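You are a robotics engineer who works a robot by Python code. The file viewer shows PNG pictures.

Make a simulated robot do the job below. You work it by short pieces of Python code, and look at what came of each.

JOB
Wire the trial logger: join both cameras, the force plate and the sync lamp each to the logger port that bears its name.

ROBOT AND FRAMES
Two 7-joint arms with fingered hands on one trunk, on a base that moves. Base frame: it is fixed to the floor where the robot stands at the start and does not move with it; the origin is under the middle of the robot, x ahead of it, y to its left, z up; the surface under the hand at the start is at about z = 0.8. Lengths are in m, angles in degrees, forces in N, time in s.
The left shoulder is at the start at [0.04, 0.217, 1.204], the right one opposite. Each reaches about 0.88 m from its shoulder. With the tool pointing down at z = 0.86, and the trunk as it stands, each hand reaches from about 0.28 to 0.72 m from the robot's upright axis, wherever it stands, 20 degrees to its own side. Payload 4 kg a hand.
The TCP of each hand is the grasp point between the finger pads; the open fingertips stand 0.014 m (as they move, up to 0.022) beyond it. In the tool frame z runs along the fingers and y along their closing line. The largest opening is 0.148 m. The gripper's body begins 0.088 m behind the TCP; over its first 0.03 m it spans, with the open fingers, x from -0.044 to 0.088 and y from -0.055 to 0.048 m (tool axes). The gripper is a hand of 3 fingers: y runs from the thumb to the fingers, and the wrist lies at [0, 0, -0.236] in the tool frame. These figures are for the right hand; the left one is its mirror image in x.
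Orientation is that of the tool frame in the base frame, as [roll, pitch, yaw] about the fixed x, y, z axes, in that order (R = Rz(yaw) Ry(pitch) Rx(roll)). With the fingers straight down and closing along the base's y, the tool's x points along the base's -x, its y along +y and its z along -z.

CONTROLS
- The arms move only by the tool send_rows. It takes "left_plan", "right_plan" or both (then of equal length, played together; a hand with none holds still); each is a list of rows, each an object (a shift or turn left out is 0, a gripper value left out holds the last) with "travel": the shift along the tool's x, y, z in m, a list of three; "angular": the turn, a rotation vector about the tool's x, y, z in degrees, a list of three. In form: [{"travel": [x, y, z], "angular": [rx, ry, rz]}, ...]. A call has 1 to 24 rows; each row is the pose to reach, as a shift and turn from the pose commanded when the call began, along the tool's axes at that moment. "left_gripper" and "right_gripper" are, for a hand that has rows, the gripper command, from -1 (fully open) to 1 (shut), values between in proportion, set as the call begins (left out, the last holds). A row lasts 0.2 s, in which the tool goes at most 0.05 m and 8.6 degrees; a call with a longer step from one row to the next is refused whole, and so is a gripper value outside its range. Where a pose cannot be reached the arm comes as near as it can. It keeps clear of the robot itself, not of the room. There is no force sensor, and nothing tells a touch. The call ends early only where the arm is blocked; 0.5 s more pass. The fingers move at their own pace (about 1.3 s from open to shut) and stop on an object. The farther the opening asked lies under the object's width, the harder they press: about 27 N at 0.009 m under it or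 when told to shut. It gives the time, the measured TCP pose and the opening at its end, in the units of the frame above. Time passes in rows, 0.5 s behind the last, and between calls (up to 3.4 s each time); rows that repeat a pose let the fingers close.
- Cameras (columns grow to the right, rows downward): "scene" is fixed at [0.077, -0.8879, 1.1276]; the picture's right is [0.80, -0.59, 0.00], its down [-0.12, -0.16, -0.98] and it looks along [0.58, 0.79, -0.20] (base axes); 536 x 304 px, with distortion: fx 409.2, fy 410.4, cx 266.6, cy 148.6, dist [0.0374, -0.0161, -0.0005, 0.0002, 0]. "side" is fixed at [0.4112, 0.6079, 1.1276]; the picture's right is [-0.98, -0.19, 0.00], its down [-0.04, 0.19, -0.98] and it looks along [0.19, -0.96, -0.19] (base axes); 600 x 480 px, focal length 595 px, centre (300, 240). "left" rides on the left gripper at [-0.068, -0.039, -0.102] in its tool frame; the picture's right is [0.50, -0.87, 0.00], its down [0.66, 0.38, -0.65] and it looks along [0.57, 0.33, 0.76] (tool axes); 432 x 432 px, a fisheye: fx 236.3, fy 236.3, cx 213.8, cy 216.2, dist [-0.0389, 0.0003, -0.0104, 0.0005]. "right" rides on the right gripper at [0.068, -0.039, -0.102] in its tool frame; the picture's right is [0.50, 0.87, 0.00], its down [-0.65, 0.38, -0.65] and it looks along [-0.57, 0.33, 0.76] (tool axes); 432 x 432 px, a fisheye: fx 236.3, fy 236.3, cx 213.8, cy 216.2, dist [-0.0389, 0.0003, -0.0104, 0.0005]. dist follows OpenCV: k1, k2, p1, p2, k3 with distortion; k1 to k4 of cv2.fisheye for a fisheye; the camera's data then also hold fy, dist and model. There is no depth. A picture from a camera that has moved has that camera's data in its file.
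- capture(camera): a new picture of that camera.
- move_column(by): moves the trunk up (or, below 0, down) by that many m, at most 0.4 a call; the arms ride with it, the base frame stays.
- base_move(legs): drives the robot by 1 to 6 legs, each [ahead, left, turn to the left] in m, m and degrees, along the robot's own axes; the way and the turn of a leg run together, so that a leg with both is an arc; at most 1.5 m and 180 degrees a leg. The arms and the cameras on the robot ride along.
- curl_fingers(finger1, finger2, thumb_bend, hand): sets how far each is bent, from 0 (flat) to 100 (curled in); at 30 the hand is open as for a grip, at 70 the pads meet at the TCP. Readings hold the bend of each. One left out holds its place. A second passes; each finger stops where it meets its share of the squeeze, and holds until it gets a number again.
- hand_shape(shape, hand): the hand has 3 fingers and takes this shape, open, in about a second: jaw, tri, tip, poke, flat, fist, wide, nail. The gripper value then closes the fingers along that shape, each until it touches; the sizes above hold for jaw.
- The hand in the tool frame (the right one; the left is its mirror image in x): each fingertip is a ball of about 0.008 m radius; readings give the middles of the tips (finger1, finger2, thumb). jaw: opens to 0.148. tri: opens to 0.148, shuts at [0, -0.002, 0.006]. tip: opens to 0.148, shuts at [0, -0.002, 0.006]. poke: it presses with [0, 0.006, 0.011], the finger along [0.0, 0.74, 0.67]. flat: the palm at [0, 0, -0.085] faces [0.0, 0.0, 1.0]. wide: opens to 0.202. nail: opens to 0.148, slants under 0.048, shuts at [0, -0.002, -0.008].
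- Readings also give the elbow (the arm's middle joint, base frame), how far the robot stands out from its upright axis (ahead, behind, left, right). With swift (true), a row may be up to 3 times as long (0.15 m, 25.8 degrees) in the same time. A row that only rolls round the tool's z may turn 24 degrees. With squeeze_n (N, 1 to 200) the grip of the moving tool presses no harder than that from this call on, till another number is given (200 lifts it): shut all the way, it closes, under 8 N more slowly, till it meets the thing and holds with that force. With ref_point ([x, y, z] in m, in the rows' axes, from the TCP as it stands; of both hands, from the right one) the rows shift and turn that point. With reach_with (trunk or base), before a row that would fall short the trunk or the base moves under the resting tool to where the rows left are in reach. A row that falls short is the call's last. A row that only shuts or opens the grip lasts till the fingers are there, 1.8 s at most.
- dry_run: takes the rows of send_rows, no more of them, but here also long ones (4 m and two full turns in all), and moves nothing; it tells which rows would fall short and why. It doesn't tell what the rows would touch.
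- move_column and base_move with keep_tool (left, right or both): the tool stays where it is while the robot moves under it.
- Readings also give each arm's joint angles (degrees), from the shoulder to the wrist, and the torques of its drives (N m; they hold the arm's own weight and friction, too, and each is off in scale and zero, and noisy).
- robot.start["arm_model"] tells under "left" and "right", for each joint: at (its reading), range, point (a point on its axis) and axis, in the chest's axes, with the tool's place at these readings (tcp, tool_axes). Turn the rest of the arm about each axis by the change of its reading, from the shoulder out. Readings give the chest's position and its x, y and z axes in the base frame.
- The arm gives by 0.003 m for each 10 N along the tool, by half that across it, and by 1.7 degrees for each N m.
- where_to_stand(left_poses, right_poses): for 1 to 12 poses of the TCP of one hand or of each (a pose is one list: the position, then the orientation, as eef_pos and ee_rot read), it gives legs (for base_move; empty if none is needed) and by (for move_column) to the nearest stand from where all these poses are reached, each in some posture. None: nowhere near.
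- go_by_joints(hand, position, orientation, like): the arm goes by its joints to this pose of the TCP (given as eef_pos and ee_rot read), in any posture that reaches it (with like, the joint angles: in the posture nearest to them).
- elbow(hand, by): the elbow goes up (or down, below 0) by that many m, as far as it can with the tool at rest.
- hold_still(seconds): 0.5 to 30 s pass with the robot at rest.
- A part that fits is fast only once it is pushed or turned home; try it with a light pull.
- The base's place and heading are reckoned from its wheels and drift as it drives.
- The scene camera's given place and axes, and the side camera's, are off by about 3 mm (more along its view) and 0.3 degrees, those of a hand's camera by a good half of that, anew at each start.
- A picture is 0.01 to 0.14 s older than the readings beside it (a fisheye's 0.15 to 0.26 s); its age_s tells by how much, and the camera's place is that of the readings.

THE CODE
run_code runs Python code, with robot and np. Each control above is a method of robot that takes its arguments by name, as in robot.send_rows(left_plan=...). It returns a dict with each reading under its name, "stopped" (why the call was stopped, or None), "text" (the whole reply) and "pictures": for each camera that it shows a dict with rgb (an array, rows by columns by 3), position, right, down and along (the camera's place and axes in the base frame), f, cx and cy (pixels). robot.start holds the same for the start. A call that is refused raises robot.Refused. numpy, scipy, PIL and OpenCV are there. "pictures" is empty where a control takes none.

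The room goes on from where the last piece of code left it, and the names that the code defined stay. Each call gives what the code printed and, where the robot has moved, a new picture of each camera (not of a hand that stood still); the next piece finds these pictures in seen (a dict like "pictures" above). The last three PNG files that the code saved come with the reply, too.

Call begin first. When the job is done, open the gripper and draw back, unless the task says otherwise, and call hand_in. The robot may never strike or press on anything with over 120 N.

Request:
begin()

```text
The code runs in /workdir/runs/start0.
time: 0.0
left_eef_pos: [0.449, 0.0585, 1.15]
left_ee_rot: [-180.0, -0.1, -180.0]
left_grip_width: 0.1481
left_shape: jaw
left_bend: [30.0, 30.0, 30.0]
left_fingertips: [[-0.072, 0.041, 0.0053], [0.0705, 0.0412, 0.0068], [-0.0005, -0.0825, 0.006]]
left_joint angles: [114.8, 21.6, -90.4, 98.5, -105.2, 116.8, -51.2]
left_joint torques: [13.63, -2.07, 7.92, -1.19, -0.09, -0.06, -0.01]
left_elbow: [0.3584, 0.3216, 1.3519]
right_eef_pos: [0.4492, -0.2678, 1.1485]
right_ee_rot: [179.9, 0.0, -179.9]
right_grip_width: 0.1478
right_shape: jaw
right_bend: [30.0, 30.0, 30.0]
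right_fingertips: [[0.0719, 0.0406, 0.006], [-0.0704, 0.0413, 0.0058], [0.0003, -0.0821, 0.006]]
right_joint angles: [113.7, 49.8, -89.1, 104.9, -117.7, 130.9, 100.1]
right_joint torques: [15.64, -4.26, 6.52, -1.87, -0.05, 0.08, 0.01]
right_elbow: [0.2768, -0.4765, 1.3096]
trunk travel left (down, up): [-0.375, 0.131]
robot x, y, heading: [-0.0003, -0.0007, -0.1]
stands out: [0.544, 0.276, 0.38, 0.545]
chest position: [0.0062, -0.0018, 1.2028]
chest axes: [[1.0, 0.0, -0.0045], [0.0, 1.0, 0.001], [0.0045, -0.001, 1.0]]
at 0 s; pictures: scene, right, left, side
```

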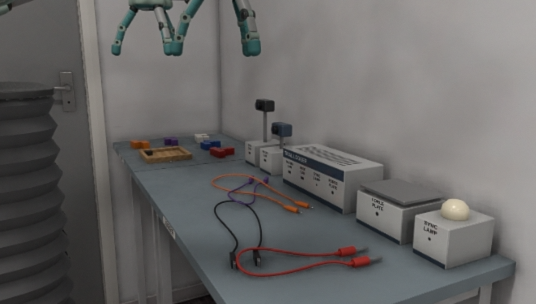

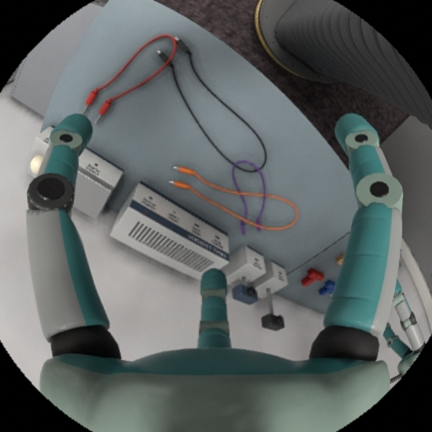

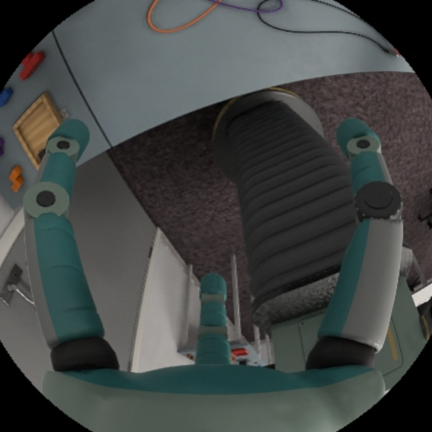

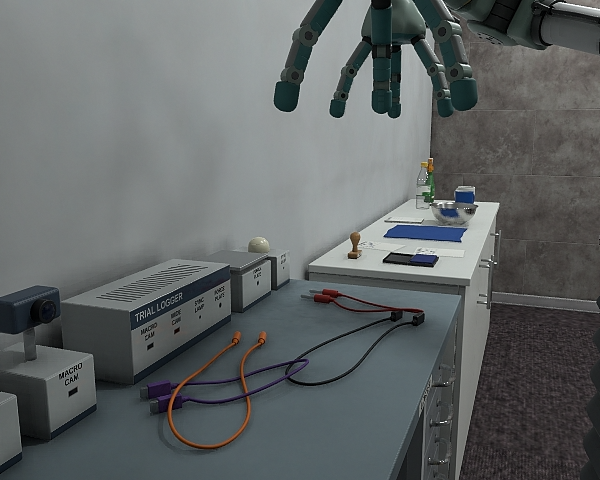

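```python
import cv2, json
from PIL import Image
st=robot.start
print(st.keys())
for k,p in st['pictures'].items():
    print(k,{a:(b if a!='rgb' else b.shape) for a,b in p.items()})
print(st['arm_model'])
def show(img,name,box=None,s=3):
    if box is not None:
        x0,y0,x1,y1=box; img=img[y0:y1,x0:x1]
    Image.fromarray(img).resize((int(img.shape[1]*s),int(img.shape[0]*s)),Image.BICUBIC).save(name)
P0=st['pictures']
show(P0['scene']['rgb'],'a.png',(190,90,536,304),4)
show(P0['side']['rgb'],'b.png',(0,220,440,480),3.2)
show(P0['right']['rgb'],'c.png',(20,20,340,340),3.6)
```

```text
dict_keys(['stopped', 'text', 'time', 'left_eef_pos', 'left_ee_rot', 'left_grip_width', 'left_shape', 'left_bend', 'left_fingertips', 'left_joint angles', 'left_joint torques', 'left_elbow', 'right_eef_pos', 'right_ee_rot', 'right_grip_width', 'right_shape', 'right_bend', 'right_fingertips', 'right_joint angles', 'right_joint torques', 'right_elbow', 'trunk travel left (down, up)', 'robot x, y, heading', 'stands out', 'chest position', 'chest axes', 'pictures', 'arm_model'])
scene {'position': array([ 0.077 , -0.8879,  1.1276]), 'right': array([ 0.8038, -0.5949,  0.    ]), 'down': array([-0.1218, -0.1645, -0.9788]), 'along': array([ 0.5823,  0.7868, -0.2047]), 'f': 409.2, 'cx': 266.6, 'cy': 148.6, 'fy': 410.4, 'dist': array([ 0.0374, -0.0161, -0.0005,  0.0002,  0.    ]), 'model': 'radial', 'age_s': 0.018, 'rgb': (304, 536, 3)}
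right {'position': array([ 0.3816, -0.3061,  1.2489]), 'right': array([-0.5006,  0.8657,  0.0015]), 'down': array([0.6561, 0.3783, 0.6531]), 'along': array([ 0.5648,  0.3279, -0.7573]), 'f': 236.3, 'cx': 213.8, 'cy': 216.2, 'fy': 236.3, 'dist': array([-0.0389,  0.0003, -0.0104,  0.0005]), 'model': 'fisheye', 'age_s': 0.202, 'rgb': (432, 432, 3)}
left {'position': array([0.5157, 0.02  , 1.2526]), 'right': array([-4.996e-01, -8.663e-01, -8.000e-04]), 'down': array([-0.6547,  0.3771,  0.655 ]), 'along': array([-0.5672,  0.3279, -0.7555]), 'f': 236.3, 'cx': 213.8, 'cy': 216.2, 'fy': 236.3, 'dist': array([-0.0389,  0.0003, -0.0104,  0.0005]), 'model': 'fisheye', 'age_s': 0.169, 'rgb': (432, 432, 3)}
side {'position': array([0.4112, 0.6079, 1.1276]), 'right': array([-0.9812, -0.1931,  0.    ]), 'down': array([-0.0367,  0.1866, -0.9817]), 'along': array([ 0.1896, -0.9633, -0.1902]), 'f': 595.3, 'cx': 300.0, 'cy': 240.0, 'age_s': 0.03, 'rgb': (480, 600, 3)}
{'left': {'at': [114.78, 21.6, -90.35, 98.51, -105.19, 116.85, -51.18], 'range': [[-66.0, 170.0], [-23.0, 147.0], [-147.0, 147.0], [2.0, 144.0], [-164.0, 164.0], [-164.0, 164.0], [-172.0, 172.0]], 'point': [[0.0346, 0.1476, 0.0008], [0.0346, 0.2177, 0.0008], [0.1269, 0.2581, 0.0438], [0.3524, 0.3244, 0.1489], [0.3974, 0.2446, 0.1693], [0.4367, 0.0607, 0.1866], [0.4371, 0.0606, 0.1316]], 'axis': [[0.0, -1.0, 0.001], [-0.4231, 0.0009, 0.9061], [-0.8424, -0.3685, -0.393], [0.4211, 0.0048, -0.907], [-0.2078, 0.9739, -0.0913], [0.5383, 0.6757, 0.5037], [-0.008, 0.0012, 1.0]], 'slides': [False, False, False, False, False, False, False], 'tcp': [0.4385, 0.0604, -0.0491], 'tool_axes': [[-1.0, -0.0007, -0.008], [-0.0007, 1.0, -0.0012], [0.008, -0.0012, -1.0]]}, 'right': {'at': [113.69, 49.81, -89.12, 104.91, -117.69, 130.94, 100.05],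 'range': [[-66.0, 170.0], [-23.0, 147.0], [-147.0, 147.0], [2.0, 144.0], [-164.0, 164.0], [-164.0, 164.0], [-172.0, 172.0]], 'point': [[0.0346, -0.1452, 0.0011], [0.0346, -0.2154, 0.0012], [0.0992, -0.2991, 0.03], [0.2708, -0.4749, 0.1069], [0.3392, -0.4192, 0.1388], [0.4368, -0.2642, 0.185], [0.4373, -0.2642, 0.13]], 'axis': [[0.0, -1.0, 0.001], [0.406, -0.0009, -0.9139], [0.5897, -0.7637, 0.2627], [-0.4166, -0.009, 0.9091], [0.5168, 0.8203, 0.2449], [-0.1474, 0.8524, -0.5017], [0.0079, -0.0004, -1.0]], 'slides': [False, False, False, False, False, False, False], 'tcp': [0.4387, -0.2643, -0.0506], 'tool_axes': [[-1.0, -0.0002, -0.0079], [-0.0002, 1.0, -0.0004], [0.0079, -0.0004, -1.0]]}}
at 0 s; pictures: a.png, b.png, c.png
```

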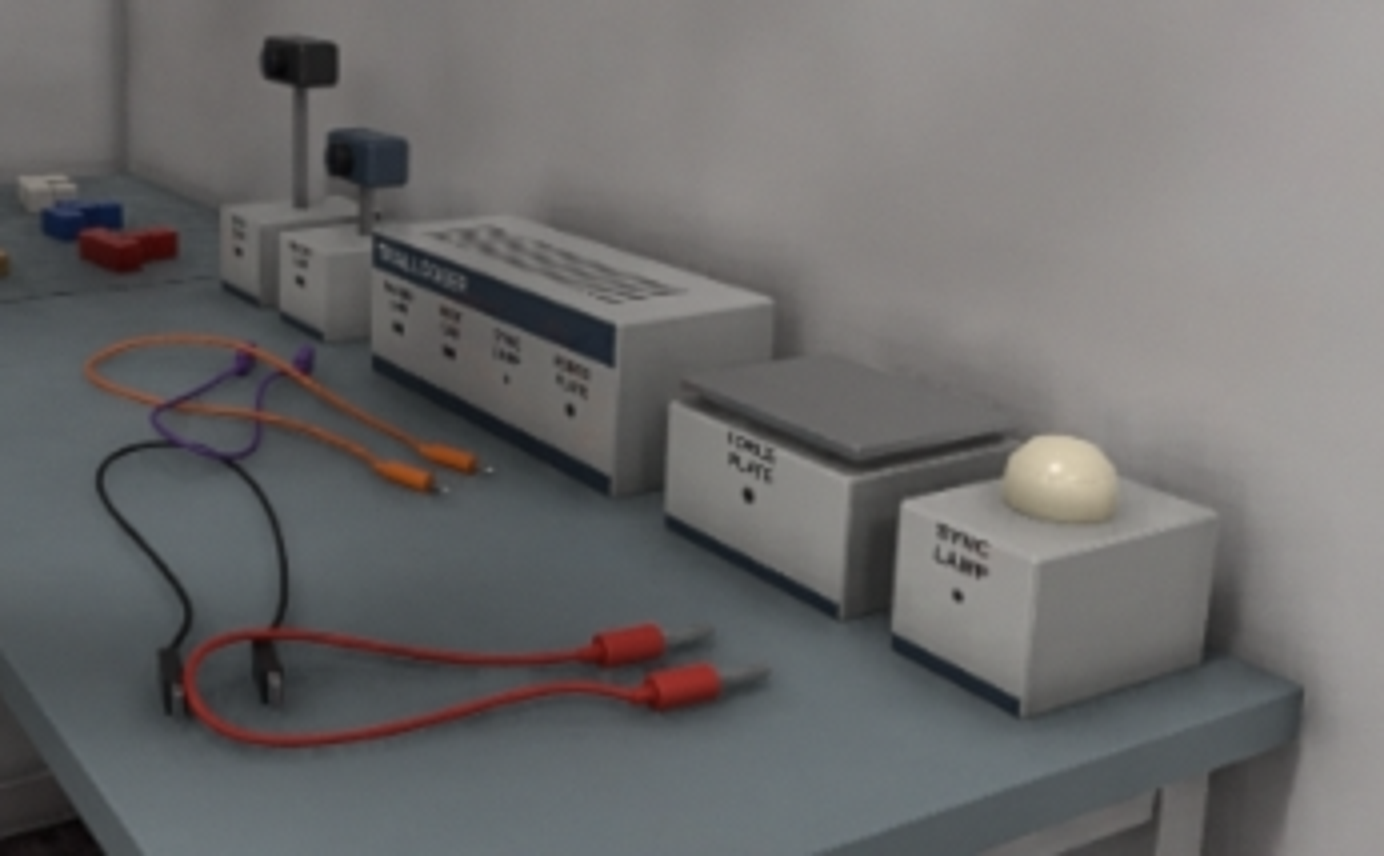

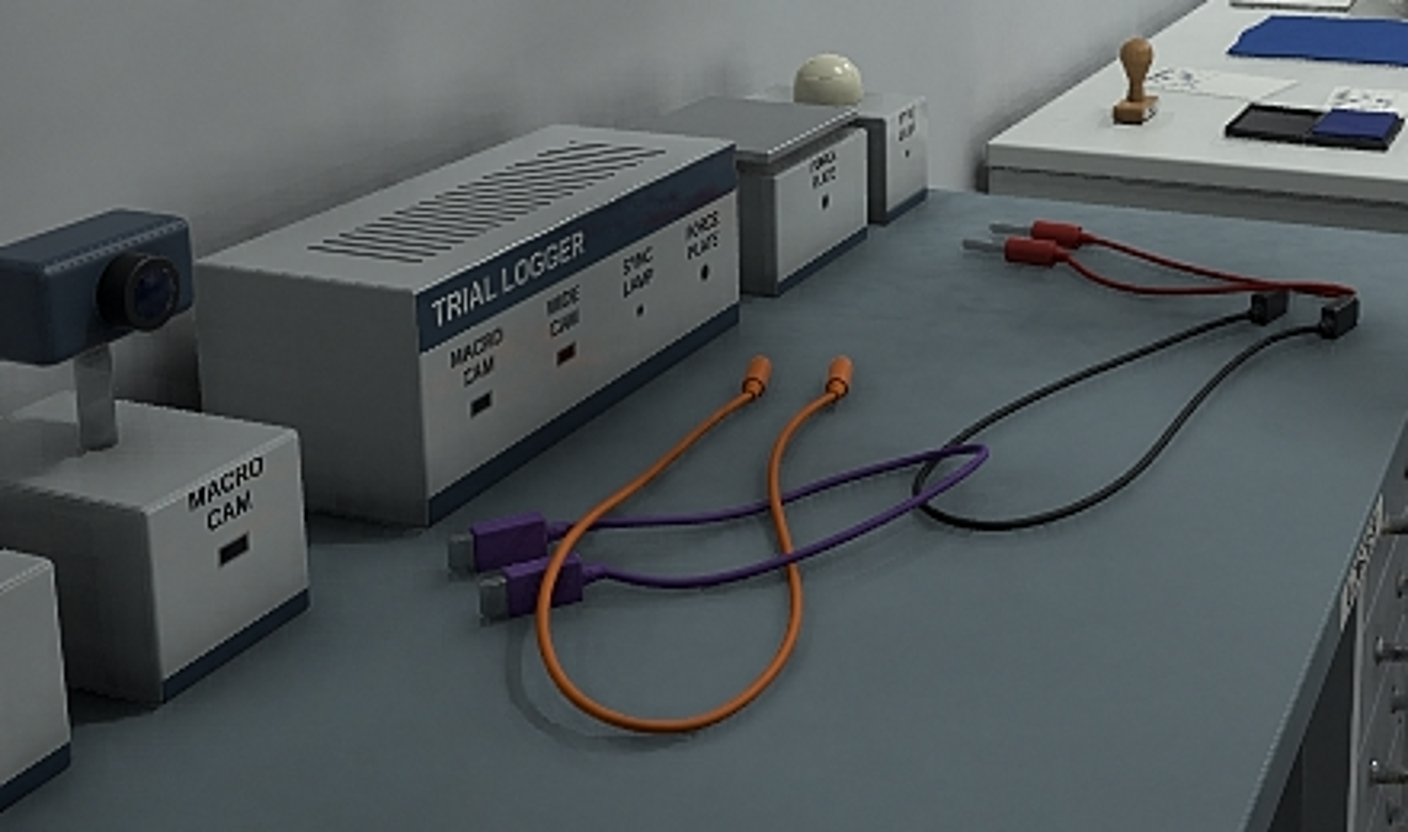

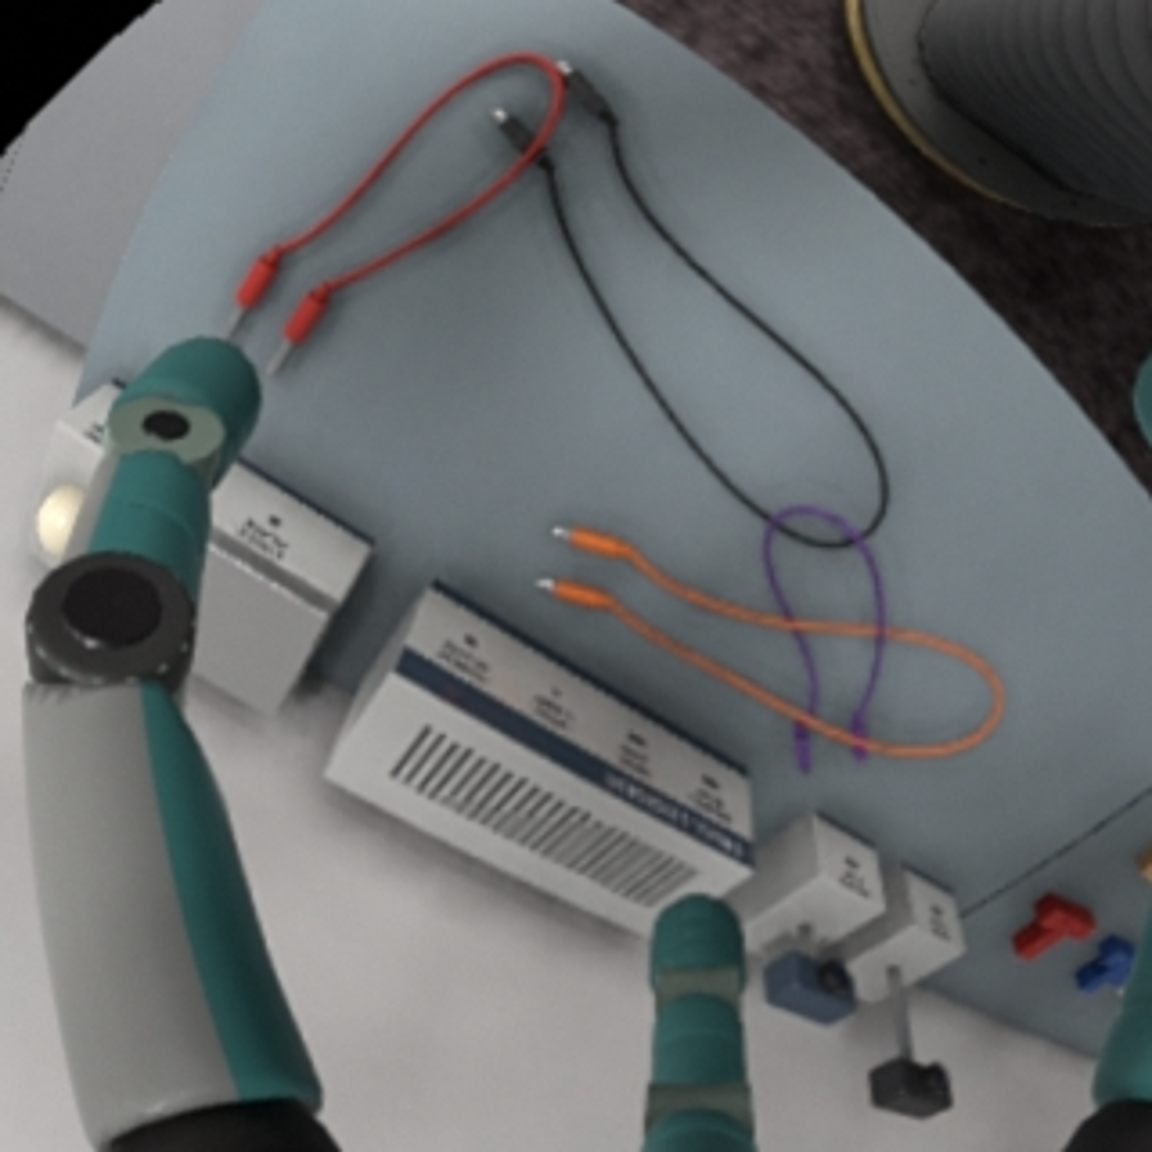

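```python
from scipy.spatial.transform import Rotation as Rot
from scipy.optimize import least_squares
np.set_printoptions(precision=4,suppress=True,linewidth=160)
def camR(p): 
    M=np.array([p['right'],p['down'],p['along']],float).T
    U,_,Vt=np.linalg.svd(M); return U@Vt
def Kmat(p): return np.array([[p['f'],0,p['cx']],[0,p.get('fy',p['f']),p['cy']],[0,0,1.]])
def proj(p,X):
    X=np.atleast_2d(np.array(X,float)); Xc=(X-p['position'])@camR(p)
    if p.get('model')=='fisheye':
        r=np.hypot(Xc[:,0],Xc[:,1]); th=np.arctan2(r,Xc[:,2]); k=p['dist']
        td=th*(1+k[0]*th**2+k[1]*th**4+k[2]*th**6+k[3]*th**8)
        s=td/np.maximum(r,1e-12)
        return np.c_[p['cx']+p['f']*Xc[:,0]*s,p['cy']+p['fy']*Xc[:,1]*s]
    x=Xc[:,0]/Xc[:,2]; y=Xc[:,1]/Xc[:,2]
    if 'dist' in p:
        k1,k2,p1,p2,k3=p['dist']; r2=x*x+y*y; d=1+k1*r2+k2*r2**2+k3*r2**3
        x,y=x*d+2*p1*x*y+p2*(r2+2*x*x), y*d+p1*(r2+2*y*y)+2*p2*x*y
    return np.c_[p['cx']+p['f']*x,p['cy']+p.get('fy',p['f'])*y]
def ray(p,uv):
    uv=np.array(uv,float).reshape(1,1,2)
    if p.get('model')=='fisheye':
        x=(uv[0,0,0]-p['cx'])/p['f']; y=(uv[0,0,1]-p['cy'])/p['fy']; td=np.hypot(x,y); th=td; k=p['dist']
        for _ in range(20): th=td/(1+k[0]*th**2+k[1]*th**4+k[2]*th**6+k[3]*th**8)
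        d=np.array([x/max(td,1e-12)*np.sin(th),y/max(td,1e-12)*np.sin(th),np.cos(th)])
    else:
        q=cv2.undistortPoints(uv,Kmat(p),np.array(p.get('dist',np.zeros(5)),float))[0,0]
        d=np.array([q[0],q[1],1.]); d/=np.linalg.norm(d)
    return camR(p)@d
def onz(p,uv,z):
    d=ray(p,uv); return p['position']+d*(z-p['position'][2])/d[2]
def tri(obs):
    A=np.zeros((3,3));b=np.zeros(3)
    for p,uv in obs:
        d=ray(p,uv); M=np.eye(3)-np.outer(d,d); A+=M; b+=M@p['position']
    X=np.linalg.solve(A,b)
    r=least_squares(lambda X:np.concatenate([proj(p,X)[0]-uv for p,uv in obs]),X)
    return r.x,np.round(r.fun,1)
def A_(x,y): return np.array([190+(x+.5)/4-.5,90+(y+.5)/4-.5])
def B_(x,y): return np.array([(x+.5)/3.2-.5,220+(y+.5)/3.2-.5])
def C_(x,y): return np.array([20+(x+.5)/3.6-.5,20+(y+.5)/3.6-.5])
sc,sd,rr=P0['scene'],P0['side'],P0['right']
pts={'Lmacro':((398,328),(481,404),(710,782)),'Lwide':((450,352),(566,354),(636,739)),'Lsync':((506,379),(640,311),(556,692)),'Lforce':((570,410),(704,272),(470,640)),
'Dforce':((748,495),(825,201),(275,520)),'Dsync':((958,596),(908,153),None),'Dmacro':((300,281),(233,550),(851,863)),'Dwide':((238,251),None,(936,897)),
'LcornerR':((612,494),(738,322),(436,583)),'LcornerL':((373,370),(428,526),(748,766)),'LtopR':((616,325),(736,142),(397,668)),'LtopL':((374,233),(415,291),(752,868)),
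'red1':((630,645),(1030,251),(305,318)),'red2':((686,686),(1056,234),(257,282)),'or1':((450,458),(757,374),(582,594)),'or2':((404,476),(840,374),(600,544)),
'pu1':((303,357),(510,540),(802,742)),'pu2':((246,360),(543,582),(860,735)),'bk1':((266,665),(1270,305),(522,137)),'bk2':((172,675),(1340,316),(588,95))}
for k,(a,b,c) in pts.items():
    obs=[]
    if a: obs.append((sc,A_(*a)))
    if b: obs.append((sd,B_(*b)))
    if c: obs.append((rr,C_(*c)))
    print(k,*tri(obs))
```

```text
Lmacro [ 0.7477 -0.0836  0.8415] [ 0.4  2.   0.8 -0.   0.4  2.7]
Lwide [ 0.7368 -0.1472  0.8417] [ 0.3  2.1  0.9 -0.1  0.3  2.7]
Lsync [ 0.7255 -0.2102  0.842 ] [ 0.4  2.   1.1 -0.2  0.4  2.6]
Lforce [ 0.7145 -0.2739  0.8423] [ 0.6  1.8  1.5 -0.   0.4  2.9]
Dforce [ 0.689  -0.4157  0.8433] [ 0.2  1.2  1.7 -0.   0.2  2.7]
Dsync [ 0.6706 -0.5368  0.8434] [ 0.  -0.1  0.1  0.1]
Dmacro [0.7721 0.06   0.8413] [ 0.2  2.2  0.4 -0.1  0.6  2.4]
Dwide [0.7538 0.1236 0.8604] [-1.5  0.4 -1.3  0.8]
LcornerR [ 0.7101 -0.3092  0.8054] [-0.2  1.6  0.7 -0.5  0.1  1.9]
LcornerL [ 0.7552 -0.047   0.8032] [ 0.1  1.8  0.8  0.2 -0.   3.1]
LtopR [ 0.7074 -0.3105  0.9006] [ 0.   1.6  1.8  0.6 -0.4  3.3]
LtopL [ 0.7554 -0.0481  0.8999] [0.4 1.5 0.9 0.6 0.1 3.1]
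red1 [ 0.5751 -0.446   0.8116] [-0.1  0.9  1.5 -0.3 -0.2  2.2]
red2 [ 0.5656 -0.4843  0.8116] [-0.5  0.9  1.4 -0.2 -0.5  2.2]
or1 [ 0.6717 -0.222   0.8096] [ 0.3  1.3  1.4  0.2 -0.   2.7]
or2 [ 0.6325 -0.2286  0.81  ] [ 0.5  1.   1.4  0.2 -0.   2.4]
pu1 [ 0.7109 -0.0272  0.8108] [ 0.3  3.4  1.  -0.2  0.6  4.1]
pu2 [0.6843 0.0033 0.8102] [ 0.1  2.   1.   0.3 -0.2  3.6]
bk1 [ 0.4353 -0.374   0.8133] [-0.2  1.7  1.3 -1.6  0.2  2.6]
bk2 [ 0.3999 -0.3569  0.8138] [-0.5  1.   0.7 -1.  -0.3  1.7]
at 0 s; pictures: none, as the robot has not moved
```

```python
LAST=dict(robot.start)
def upd(r):
    for k,v in r.items():
        if k not in('pictures',): LAST[k]=v
    if r.get('stopped'): print('STOPPED:',r['stopped'])
    return r
def pose(h,r=None):
    r=r or LAST
    return np.array(r[h+'_eef_pos'],float),Rot.from_euler('xyz',r[h+'_ee_rot'],degrees=True).as_matrix()
def eul(R): return Rot.from_matrix(R).as_euler('xyz',degrees=True)
def Rz(a): return Rot.from_euler('z',a,degrees=True).as_matrix()
def Ry(a): return Rot.from_euler('y',a,degrees=True).as_matrix()
def Rx(a): return Rot.from_euler('x',a,degrees=True).as_matrix()
RD=np.diag([-1.,1,-1])
def rows_for(p0,R0,ways,step=0.03,ang=6.):
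    rows=[];pa,Ra=p0,R0
    for pb,Rb in ways:
        pb=np.array(pb,float)
        rv=Rot.from_matrix(Ra.T@Rb).as_rotvec()
        n=max(1,int(np.ceil(max(np.linalg.norm(pb-pa)/step,np.degrees(np.linalg.norm(rv))/ang))))
        for i in range(1,n+1):
            t=i/n; rows.append((pa+(pb-pa)*t,Ra@Rot.from_rotvec(rv*t).as_matrix()))
        pa,Ra=pb,Rb
    return rows
def rel(p0,R0,poses):
    return [{'travel':(R0.T@(p-p0)).tolist(),'angular':Rot.from_matrix(R0.T@R).as_rotvec(degrees=True).tolist()} for p,R in poses]
def dry(h,ways):
    p0,R0=pose(h)
    r=robot.dry_run(**{h+'_plan':rel(p0,R0,[(np.array(p,float),R) for p,R in ways])}); print(r['text']); return r
def path(h,ways,step=0.03,ang=6.,grip=None,**kw):
    p0,R0=pose(h); poses=rows_for(p0,R0,ways,step,ang)
    while poses:
        ch,poses=poses[:24],poses[24:]
        a={h+'_plan':rel(p0,R0,ch)}
        if grip is not None: a[h+'_gripper']=grip
        r=upd(robot.send_rows(**a,**kw))
        p1,R1=pose(h)
        e=np.linalg.norm(p1-ch[-1][0]); ea=np.degrees(Rot.from_matrix(R1.T@ch[-1][1]).magnitude())
        if r.get('stopped') or e>0.01 or ea>4:
            print('short!',e,ea,r['text'][:600]); return r
        p0,R0=ch[-1]
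    print(h,'at',p1,np.round(eul(R1),1),'err mm',np.round((p1-ch[-1][0])*1000,1),'deg %.2f'%ea,'w',LAST[h+'_grip_width'])
    return r
def goto(h,p,R,**kw): return path(h,[(p,R)],**kw)
def cap(c):
    r=upd(robot.capture(camera=c)); p=r['pictures'][c]
    if c in('left','right'): p['tcp']=pose(c,r) if c+'_eef_pos' in r else pose(c)
    p['cam']=c
    return p
r=goto('left',[0.47,0.12,1.03],RD)
print(r['text']); print(r['pictures'].keys())
r=robot.capture(camera='side'); print(r.keys()); print(r['text'])
```

```text
left at [0.4671 0.1196 1.0327] [179.9  -0.1 180. ] err mm [-2.9 -0.4  2.7] deg 0.14 w 0.1481
time: 2.1
left_eef_pos: [0.4671, 0.1196, 1.0327]
left_ee_rot: [179.9, -0.1, -180.0]
left_grip_width: 0.1481
left_shape: jaw
left_bend: [30.0, 30.0, 30.0]
left_fingertips: [[-0.072, 0.041, 0.0053], [0.0705, 0.0412, 0.0068], [-0.0005, -0.0825, 0.006]]
left_joint angles: [103.3, 31.2, -96.0, 106.4, -112.8, 106.3, -49.3]
left_joint torques: [14.7, -2.19, 8.72, 0.02, -0.01, -0.01, 0.0]
left_elbow: [0.3572, 0.3792, 1.2779]
right_eef_pos: [0.4491, -0.2673, 1.1482]
right_ee_rot: [179.9, 0.0, -179.9]
right_grip_width: 0.1478
right_shape: jaw
right_bend: [30.0, 30.0, 30.0]
right_fingertips: [[0.0719, 0.0406, 0.006], [-0.0704, 0.0413, 0.0058], [0.0003, -0.0821, 0.006]]
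right_joint angles: [113.6, 49.9, -89.1, 105.0, -117.6, 130.9, 100.1]
right_joint torques: [15.53, -4.7, 6.52, -1.93, -0.04, 0.09, 0.01]
right_elbow: [0.2779, -0.4786, 1.3089]
left joints allow a turn about the tool's z of: [120.0, -250.0]
trunk travel left (down, up): [-0.375, 0.131]
robot x, y, heading: [-0.0003, -0.0007, -0.1]
stands out: [0.563, 0.276, 0.443, 0.545]
chest position: [0.0064, -0.0013, 1.2028]
chest axes: [[1.0, 0.0, -0.0046], [0.0, 1.0, 0.0006], [0.0046, -0.0006, 1.0]]
dict_keys([])
dict_keys(['stopped', 'text', 'taken', 'pictures'])
taken
at 2 s; pictures: scene, left, side
```

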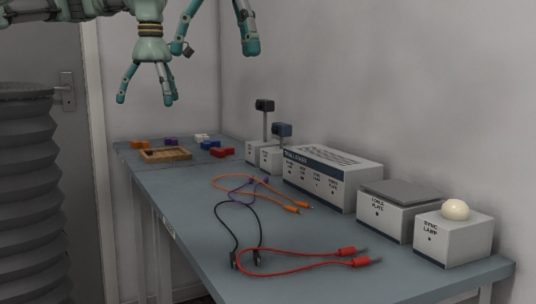

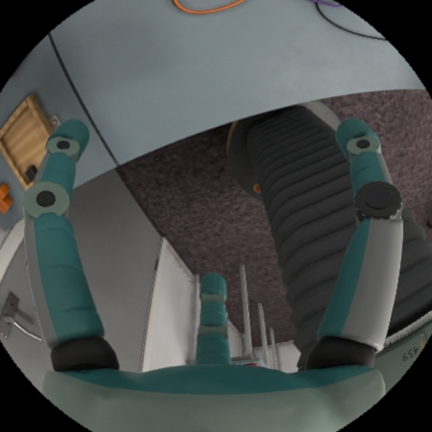

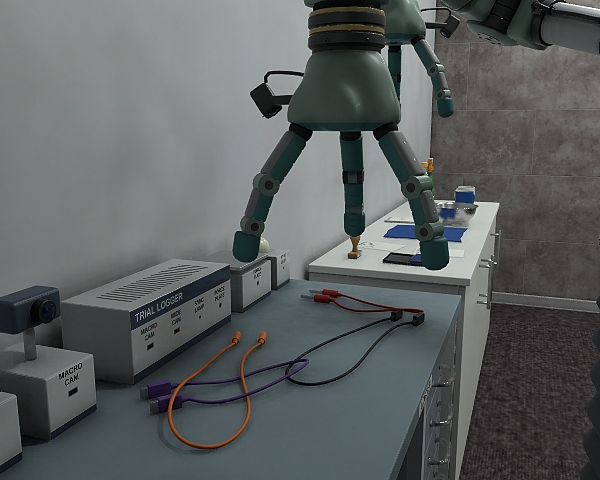

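```python
def hold(h,n=1,grip=None,**kw):
    a={h+'_plan':[{'travel':[0,0,0],'angular':[0,0,0]}]*n}
    if grip is not None: a[h+'_gripper']=grip
    return upd(robot.send_rows(**a,**kw))
ims=[];ims2=[]
for s in ['jaw','tri','tip','nail']:
    upd(robot.hand_shape(shape=s,hand='left'))
    r=hold('left',2,grip=0.84)
    print(s,r['left_grip_width'],r['left_bend'],r['left_fingertips'],r['left_eef_pos'])
    ims.append(cap('side')['rgb'][30:290,230:450]); ims2.append(cap('left')['rgb'])
show(np.hstack(ims),'a.png',None,1.8); show(np.hstack(ims2),'b.png',None,1)
```

```text
jaw 0.0127 [69.0, 69.0, 66.0] [[-0.01, 0.0047, 0.004], [0.0097, 0.0049, 0.0049], [0.0002, -0.0138, 0.0048]] [0.4669, 0.1195, 1.0329]
tri 0.0118 [68.0, 68.0, 67.0] [[-0.0104, 0.0073, 0.005], [0.011, 0.0069, 0.0054], [0.0, -0.0129, 0.0054]] [0.4669, 0.1195, 1.0329]
tip 0.0125 [67.0, 67.0, 66.0] [[-0.0116, 0.0069, 0.0055], [0.0122, 0.0068, 0.0059], [0.0001, -0.0144, 0.0065]] [0.4669, 0.1195, 1.0329]
nail 0.011 [73.0, 73.0, 60.0] [[-0.0109, 0.0066, -0.0086], [0.0102, 0.0061, -0.0092], [-0.0004, -0.0141, -0.0096]] [0.4669, 0.1195, 1.0329]
at 19 s; pictures: scene, left, side, a.png, b.png
```

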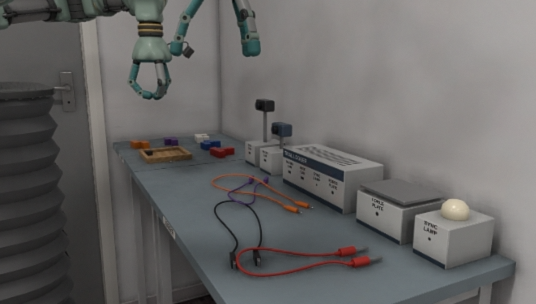

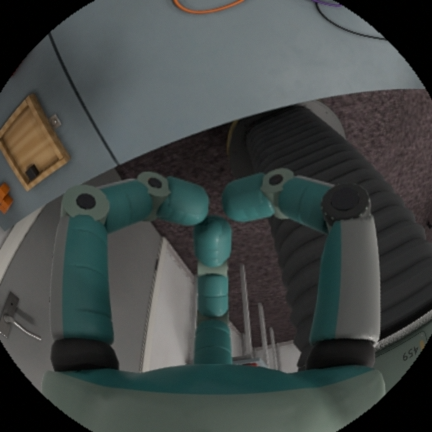

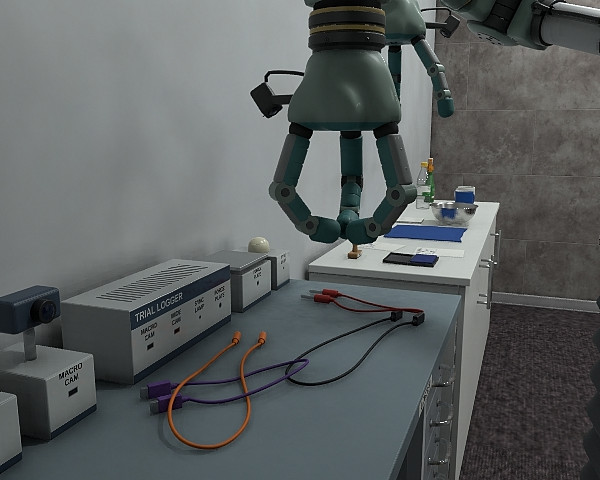

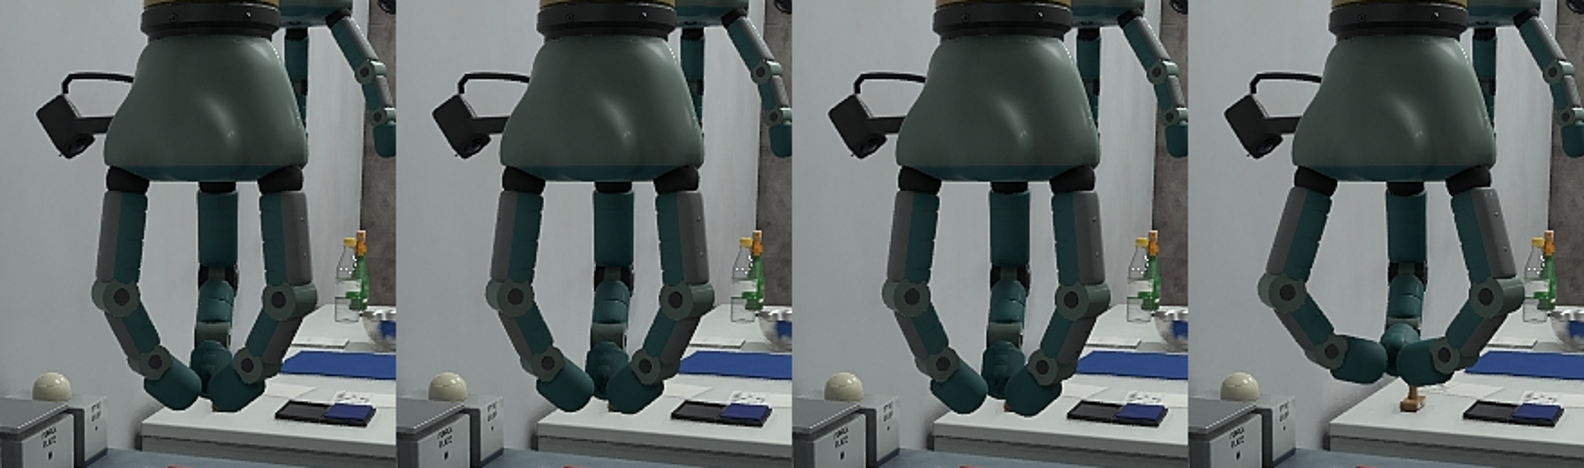

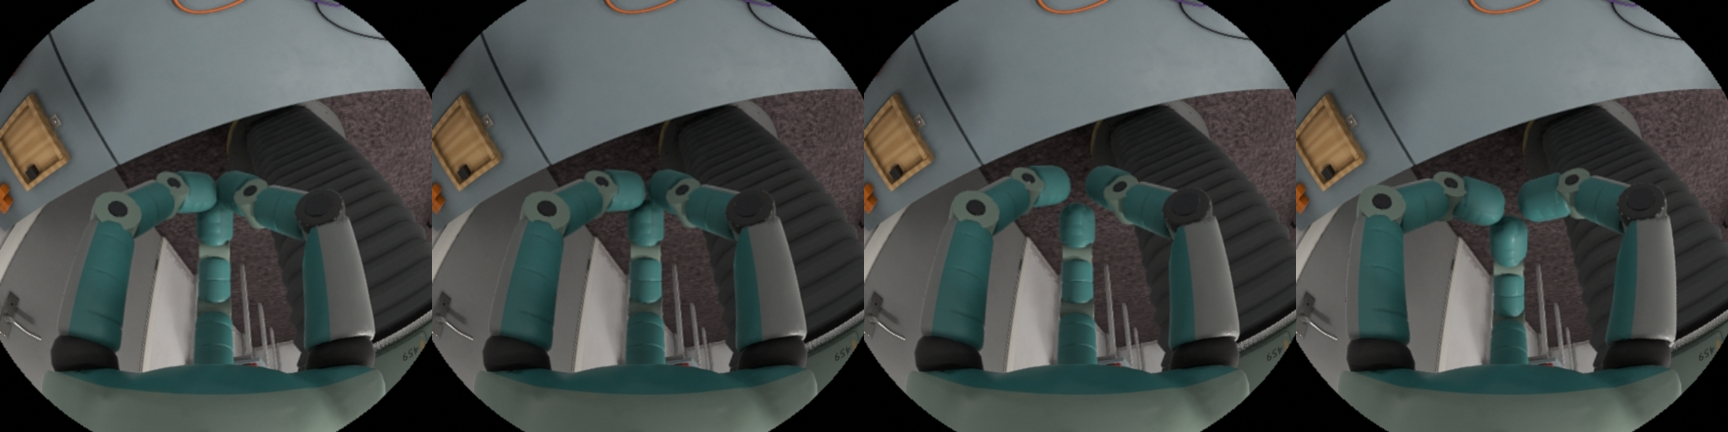

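```python
YAW=-9.8
def RA(yaw,t,roll=0):
    # thumb up/front, tool z leaned t deg from vertical toward heading yaw; roll about the heading axis
    return Rz(yaw)@Rx(roll)@Ry(-t)@Rz(90)@RD
print(RA(0,60))
dry('right',[([0.55,-0.2,1.0],RA(YAW,30)),([0.66,-0.15,0.88],RA(YAW,60)),([0.70,-0.27,0.845],RA(YAW,60)),([0.655,-0.535,0.845],RA(YAW,60)),([0.73,-0.08,0.845],RA(YAW,60)),([0.755,0.06,0.845],RA(YAW,60))])
dry('left',[([0.55,0.1,1.0],RA(YAW,30)),([0.76,0.16,0.845],RA(YAW,60)),([0.755,0.06,0.845],RA(YAW,60)),([0.73,-0.08,0.845],RA(YAW,60)),([0.72,-0.147,0.845],RA(YAW,60))])
```

```text
[[-0.    -0.5    0.866]
 [-1.     0.     0.   ]
 [-0.    -0.866 -0.5  ]]
right hand would fall short: row 2, 3, 4, 5, 6 (row 2: joint 3, 5 at its end (1 is at the shoulder); short by 0.06 m and 11.0 degrees; the last pose is in reach with the trunk moved by -0.05 m; with reach_with the robot looks for a place from which the rows are in reach)
right fingertips at the last pose, as now bent (base frame): [[0.727, -0.006, 0.807], [0.751, 0.134, 0.807], [0.8, 0.053, 0.913]]
left hand would fall short: row 2, 3, 4, 5 (row 2: joint 5 at its end (1 is at the shoulder); short by 0.097 m and 12.0 degrees; another posture of the arm reaches the last pose; with reach_with the robot looks for a place from which the rows are in reach)
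left fingertips at the last pose, as now bent (base frame): [[0.714, -0.133, 0.844], [0.71, -0.154, 0.844], [0.722, -0.146, 0.861]]
at 19 s; pictures: scene, side
```

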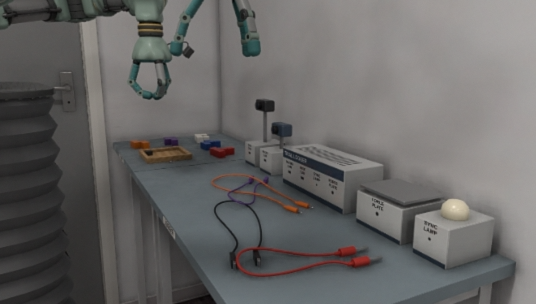

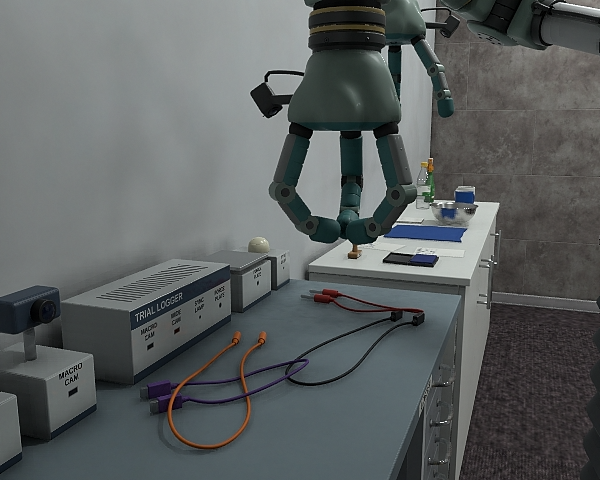

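```python
AM=robot.start['arm_model']
def chest(r=None):
    r=r or LAST
    M=np.array(r['chest axes'],float).T; U,_,Vt=np.linalg.svd(M)
    return np.array(r['chest position'],float),U@Vt
def fk(h,q,ch=None,full=False):
    m=AM[h]; R=np.eye(3); t=np.zeros(3); pts=[];axs=[]
    for i in range(7):
        a=np.array(m['axis'][i],float); a/=np.linalg.norm(a); p=np.array(m['point'][i],float)
        pts.append(R@p+t); axs.append(R@a)
        th=np.radians(q[i]-m['at'][i]); K=np.array([[0,-a[2],a[1]],[a[2],0,-a[0]],[-a[1],a[0],0]])
        Ri=np.eye(3)+np.sin(th)*K+(1-np.cos(th))*K@K
        t=R@(p-Ri@p)+t; R=R@Ri
    pc,Rc=ch or chest()
    P=pc+Rc@(R@np.array(m['tcp'])+t); T=Rc@R@np.array(m['tool_axes'],float).T
    if full: return P,T,np.array([pc+Rc@x for x in pts]),np.array([Rc@x for x in axs])
    return P,T
for h in('left','right'):
    P,T,pts,axs=fk(h,LAST[h+'_joint angles'],full=True); print(P,eul(T),pose(h)[0],pts[3],LAST[h+'_elbow'])
def ik(h,P,T,q0,ch=None,it=60,center=0.0):
    q=np.array(q0,float); rg=np.array(AM[h]['range'])
    for k in range(it):
        p,R,pts,axs=fk(h,q,ch,True)
        e=np.r_[P-p,0.25*Rot.from_matrix(T@R.T).as_rotvec()]
        if np.linalg.norm(e)<2e-4: break
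        J=np.vstack([np.cross(axs,p-pts).T,0.25*axs.T])
        dq=J.T@np.linalg.solve(J@J.T+1e-4*np.eye(6),e)
        dq=np.degrees(dq); m=np.abs(dq).max()
        if m>20: dq*=20/m
        q=np.clip(q+dq,rg[:,0]+2,rg[:,1]-2)
    return q,np.linalg.norm(e)
def sols(h,P,T,dz=0,n=40,pr=True):
    pc,Rc=chest(); ch=(pc+[0,0,dz],Rc); rg=np.array(AM[h]['range']); rng=np.random.default_rng(0); out=[]
    for i in range(n):
        q,e=ik(h,np.array(P,float),T,rng.uniform(rg[:,0],rg[:,1]),ch)
        if e<1e-3:
            el=fk(h,q,ch,True)[2][3]; out.append((min((q-rg[:,0]).min(),(rg[:,1]-q).min()),q,el))
    out.sort(key=lambda s:-s[0])
    if pr:
        for m,q,el in out[:pr if pr is not True else 6]: print('  m%.0f'%m,np.round(q),np.round(el,2))
    return out
for t in (30,45,60):
  for h,P in (('right',[0.70,-0.27,0.845]),('left',[0.755,0.06,0.845])):
    print(h,t); sols(h,P,RA(YAW,t))
```

```text
[0.464  0.1203 1.035 ] [179.9724   0.1356 179.9318] [0.4669 0.1195 1.0329] [0.3607 0.38   1.2759] [0.3572, 0.3792, 1.2779]
[ 0.4442 -0.2658  1.1493] [ 179.9192    0.0813 -179.9923] [ 0.4489 -0.2674  1.1482] [ 0.2774 -0.4768  1.3076] [0.2779, -0.4786, 1.3089]
right 30
  m50 [  55.   27.  -49.   69.   60.  -89. -115.] [ 0.33 -0.36  1.03]
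  m41 [  48.   18.  -27.   69.   49.  -97. -124.] [ 0.32 -0.32  0.99]
  m24 [  90.   29. -123.   69.   83.  -49.  -99.] [ 0.37 -0.37  1.19]
  m16 [ 46.  -7.  19.  69. 133.  98. -36.] [ 0.32 -0.18  0.97]
  m13 [ 45.   6.  -4.  69. 151. 101. -21.] [ 0.32 -0.25  0.97]
  m8 [ 50. -15.  35.  69. 124.  93. -45.] [ 0.33 -0.14  0.99]
left 30
  m25 [  78.    2.  -99.   35.   90.  -56. -134.] [0.4  0.2  1.12]
  m23 [  72.    2.  -77.   35. -141.   64.   10.] [0.39 0.2  1.1 ]
  m23 [  67.   -0.  -56.   35.   59.  -70. -139.] [0.38 0.19 1.08]
  m21 [  71.    2.  -74.   35. -143.   65.    9.] [0.39 0.2  1.09]
  m20 [  64.   -3.  -39.   35.   46.  -75. -144.] [0.38 0.18 1.06]
  m20 [  64.   -3.  -39.   35.   46.  -75. -144.] [0.38 0.18 1.06]
right 45
  m57 [  54.   34.  -62.   81.   43.  -74. -101.] [ 0.31 -0.4   1.03]
  m51 [  45.   28.  -45.   81.   39.  -79. -111.] [ 0.29 -0.37  0.99]
  m45 [  40.   22.  -31.   81.   35.  -82. -121.] [ 0.28 -0.34  0.96]
  m12 [ 37. -11.  22.  81. 142.  80. -34.] [ 0.28 -0.16  0.93]
  m7 [  94.   27. -139.   81. -157.   45.  100.] [ 0.38 -0.37  1.2 ]
  m2 [  38.  -12.   24.   81.    7.  -80. -170.] [ 0.28 -0.15  0.94]
left 45
  m35 [  69.   12.  -85.   57.   51.  -53. -113.] [0.38 0.26 1.07]
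  m30 [  55.    7.  -51.   57.   38.  -64. -130.] [0.35 0.23 1.01]
  m27 [  53.    4.  -44.   57.   35.  -66. -135.] [0.35 0.22 1.  ]
  m21 [  49.   -2.  -26.   57.   26.  -68. -146.] [0.33 0.19 0.98]
  m18 [  86.    7. -129.   57.   61.  -34.  -91.] [0.4  0.24 1.16]
  m14 [  87.    5. -133.   57.   62.  -31.  -88.] [0.41 0.23 1.17]
right 60
  m50 [ 66.  38. -97.  85.  21. -65. -65.] [ 0.32 -0.42  1.08]
  m48 [  33.   25.  -35.   85.   14.  -65. -114.] [ 0.25 -0.35  0.93]
  m45 [  32.   22.  -30.   85.   13.  -65. -118.] [ 0.24 -0.34  0.93]
  m8 [ 30. -14.  23.  85. 156.  57. -31.] [ 0.24 -0.14  0.91]
  m3 [ 43.  33. -57.  85. 161.  66.  50.] [ 0.27 -0.4   0.98]
  m2 [ 91. -21. 144.  85.  18. -50.  55.] [ 0.39 -0.11  1.18]
left 60
  m37 [  71.   14. -104.   64.   21.  -45.  -76.] [0.38 0.28 1.08]
  m31 [  47.    8.  -48.   64.   15.  -50. -125.] [0.32 0.25 0.97]
  m27 [  43.    4.  -37.   64.   13.  -50. -136.] [0.31 0.22 0.95]
  m27 [  43.    4.  -37.   64.   13.  -50. -136.] [0.31 0.22 0.95]
  m17 [  82.    9. -130.   64.   22.  -42.  -51.] [0.4  0.25 1.14]
  m2 [  37.  -12.   -3.   64.    7.  -48. -170.] [0.28 0.14 0.94]
at 19 s; pictures: none, as the robot has not moved
```

```python
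def gojoints(h,P,T,like):
    q,e=ik(h,np.array(P,float),T,like); print('ik',np.round(q),e)
    r=upd(robot.go_by_joints(hand=h,position=list(map(float,P)),orientation=eul(T).tolist(),like=q.tolist()))
    print(h,pose(h)[0],np.round(eul(pose(h)[1]),1),'want',np.round(eul(T),1),r[h+'_joint angles'],r[h+'_elbow'])
    return r
upd(robot.hand_shape(shape='tip',hand='right')); hold('right',1,grip=0.6)
for h,P in (('right',[0.58,-0.28,1.07]),('left',[0.58,0.22,1.07])):
    sols(h,P,RA(YAW,50))
```

```text
m20 [  74.   52.  -65.  124.   76. -112.  -72.] [ 0.28 -0.49  1.15]
  m9 [ -52.  136.   42.  124. -155.   71.   86.] [ 0.27 -0.46  1.35]
  m8 [ -56.  133.   48.  124. -156.   75.   81.] [ 0.27 -0.47  1.33]
  m7 [-48. 140.  34. 124.  61. -65. -51.] [ 0.27 -0.44  1.38]
  m7 [  44.   18.   -8.  124.   78. -157.  -91.] [ 0.3  -0.32  0.97]
  m7 [ 44.  -3.   9. 124. 102. 157. -75.] [ 0.31 -0.21  0.96]
  m20 [  47.   30.  -20.  124.   82. -130. -104.] [0.29 0.39 1.  ]
  m10 [ 101.   55. -101.  124. -154.   74.   52.] [0.27 0.5  1.24]
  m10 [ 127.   46. -137.  124. -153.   54.   79.] [0.27 0.46 1.35]
  m10 [-50. 137.  38. 124.  53. -51. -69.] [0.27 0.45 1.36]
  m10 [  97.   55.  -96.  124. -154.   77.   49.] [0.27 0.5  1.23]
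  m9 [ -57.  132.   49.  124. -152.   58.   73.] [0.27 0.47 1.33]
at 23 s; pictures: scene, right, side
```

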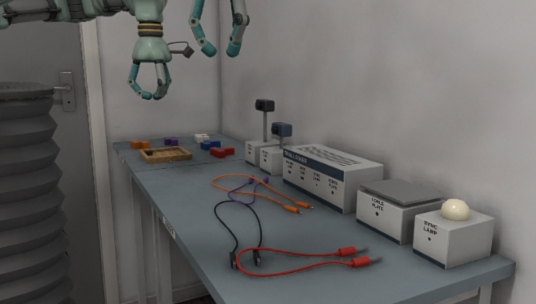

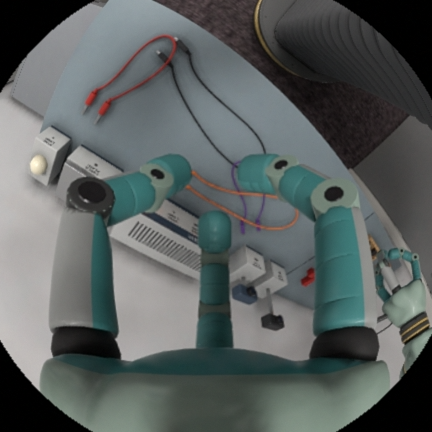

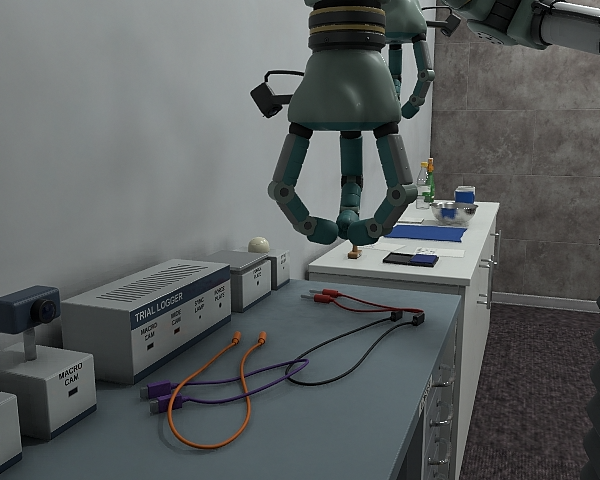

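```python
try:
    gojoints('left',[0.62,0.25,1.06],RA(YAW,45),[75,45,-75,110,65,-90,-78])
except robot.Refused as e: print('ref',e)
try:
    gojoints('right',[0.62,-0.3,1.06],RA(YAW,45),[75,45,-75,110,65,-90,-78])
except robot.Refused as e: print('ref',e)
print(LAST['text'])
```

```text
ik [  82.   53.  -74.  111.   79.  -83. -106.] 7.807575710020495e-06
left [0.6195 0.2507 1.0594] [-135.2    0.1  -99.9] want [-135.     0.   -99.8] [84.1, 53.6, -75.4, 111.7, 80.4, -83.2, -105.3] [0.2769, 0.4937, 1.1778]
ik [ 83.  52. -75. 111.  79. -99. -83.] 7.319342200362747e-07
right [ 0.6204 -0.2994  1.0595] [-135.1   -0.1  -99.6] want [-135.     0.   -99.8] [82.9, 52.6, -74.4, 112.1, 78.8, -99.9, -82.2] [0.2842, -0.4879, 1.1805]
time: 35.7
left_eef_pos: [0.6194, 0.2509, 1.0598]
left_ee_rot: [-135.2, 0.0, -99.7]
left_grip_width: 0.0111
left_shape: nail
left_bend: [72.0, 72.0, 60.0]
left_fingertips: [[-0.0114, 0.0071, -0.0081], [0.0106, 0.0058, -0.0078], [-0.0003, -0.0139, -0.0075]]
left_joint angles: [83.8, 53.7, -75.6, 111.8, 79.8, -82.8, -105.3]
left_joint torques: [12.24, -1.34, 8.97, 1.07, -0.57, 0.1, -0.01]
left_elbow: [0.2798, 0.4942, 1.1798]
right_eef_pos: [0.6204, -0.2994, 1.0595]
right_ee_rot: [-135.1, -0.1, -99.6]
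right_grip_width: 0.0291
right_shape: tip
right_bend: [62.0, 62.0, 62.0]
right_fingertips: [[0.0188, 0.0122, 0.0061], [-0.0184, 0.0122, 0.005], [-0.0001, -0.0226, 0.0059]]
right_joint angles: [82.9, 52.6, -74.4, 112.1, 78.8, -99.9, -82.2]
right_joint torques: [16.57, 0.72, 7.28, -0.1, -0.64, -0.01, 0.02]
right_elbow: [0.2842, -0.4879, 1.1805]
trunk travel left (down, up): [-0.367, 0.138]
robot x, y, heading: [-0.0003, -0.0007, -0.1]
stands out: [0.651, 0.276, 0.566, 0.562]
chest position: [0.0053, -0.0005, 1.1997]
chest axes: [[1.0, 0.0, -0.0044], [0.0, 1.0, 0.0], [0.0044, 0.0, 1.0]]
at 36 s; pictures: scene, right, left, side
```

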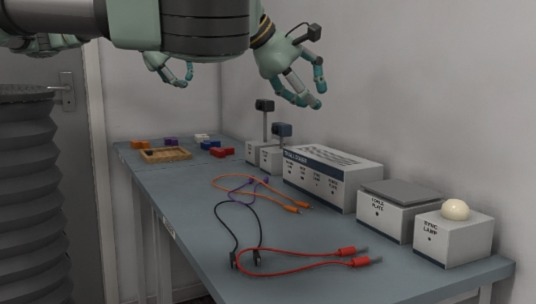

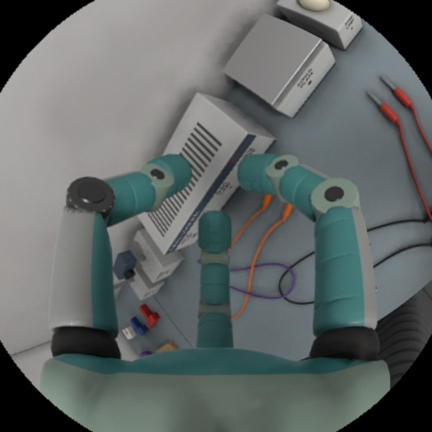

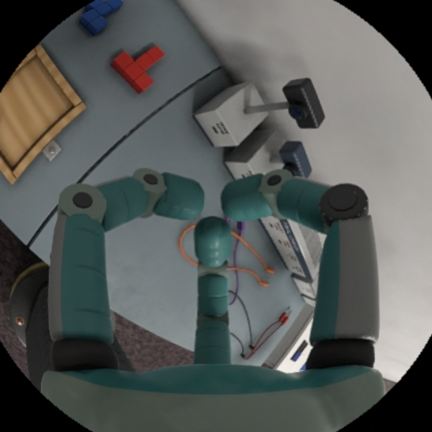

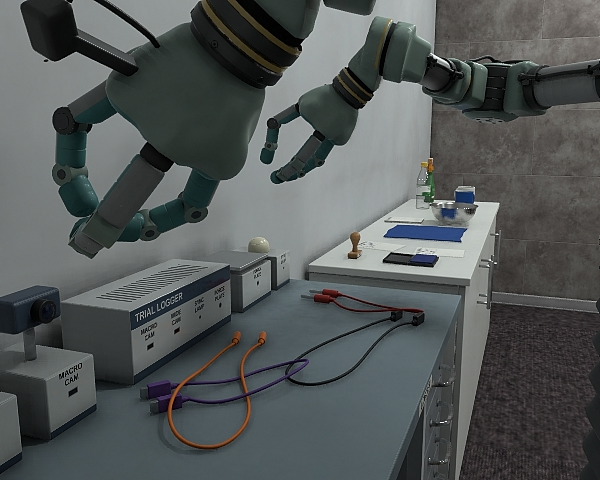

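```python
VIEWS=[]
def snap(c):
    p=cap(c); VIEWS.append(p); return p
def sample(p,X,shape):
    uv=proj(p,X.reshape(-1,3)).astype(np.float32).reshape(shape+(2,))
    return cv2.remap(p['rgb'],uv[...,0],uv[...,1],cv2.INTER_CUBIC)
def vview(p,C,half=0.05,n=500,up=(0,0,1),gain=1.0):
    # upright virtual view centred on C, +-half metres at C's distance
    C=np.array(C,float); d=C-p['position']; d/=np.linalg.norm(d)
    r=np.cross(d,up); r/=np.linalg.norm(r); dn=np.cross(d,r)
    g=(np.arange(n)-(n-1)/2)/(n/2)*half
    X=C+g[None,:,None]*r+g[:,None,None]*dn
    im=sample(p,X,(n,n))
    if gain!=1: im=np.clip(im.astype(float)*gain,0,255).astype(np.uint8)
    return im,X
def plane(p,O,ex,ey,xr,yr,res=0.0002):
    xs=np.arange(xr[0],xr[1],res); ys=np.arange(yr[0],yr[1],res)
    X=np.array(O,float)+xs[None,:,None]*np.array(ex)+ys[:,None,None]*np.array(ey)
    return sample(p,X,(len(ys),len(xs))),X
def save(im,name): Image.fromarray(im).save(name)
nv=Rz(YAW)@[1,0,0]; lv=Rz(YAW)@[0,1,0]; ez=np.array([0,0,1.])
snap('right');snap('left')
hold('right',1,grip=0.75)
Lm=np.array([0.7477,-0.0836,0.8415]);Lw=np.array([0.7368,-0.1472,0.8417])
goto('right',Lm-0.07*nv+0.03*lv+[0,0,0.09],RA(YAW,60))
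p=snap('right'); print(LAST['right_joint angles'])
```

```text
right at [ 0.6842 -0.0417  0.933 ] [-120.2   -0.2 -100. ] err mm [0.4 0.4 1.5] deg 0.35 w 0.0173
[68.8, 12.7, -85.8, 88.3, 41.2, -102.7, -59.5]
at 40 s; pictures: scene, right, side
```

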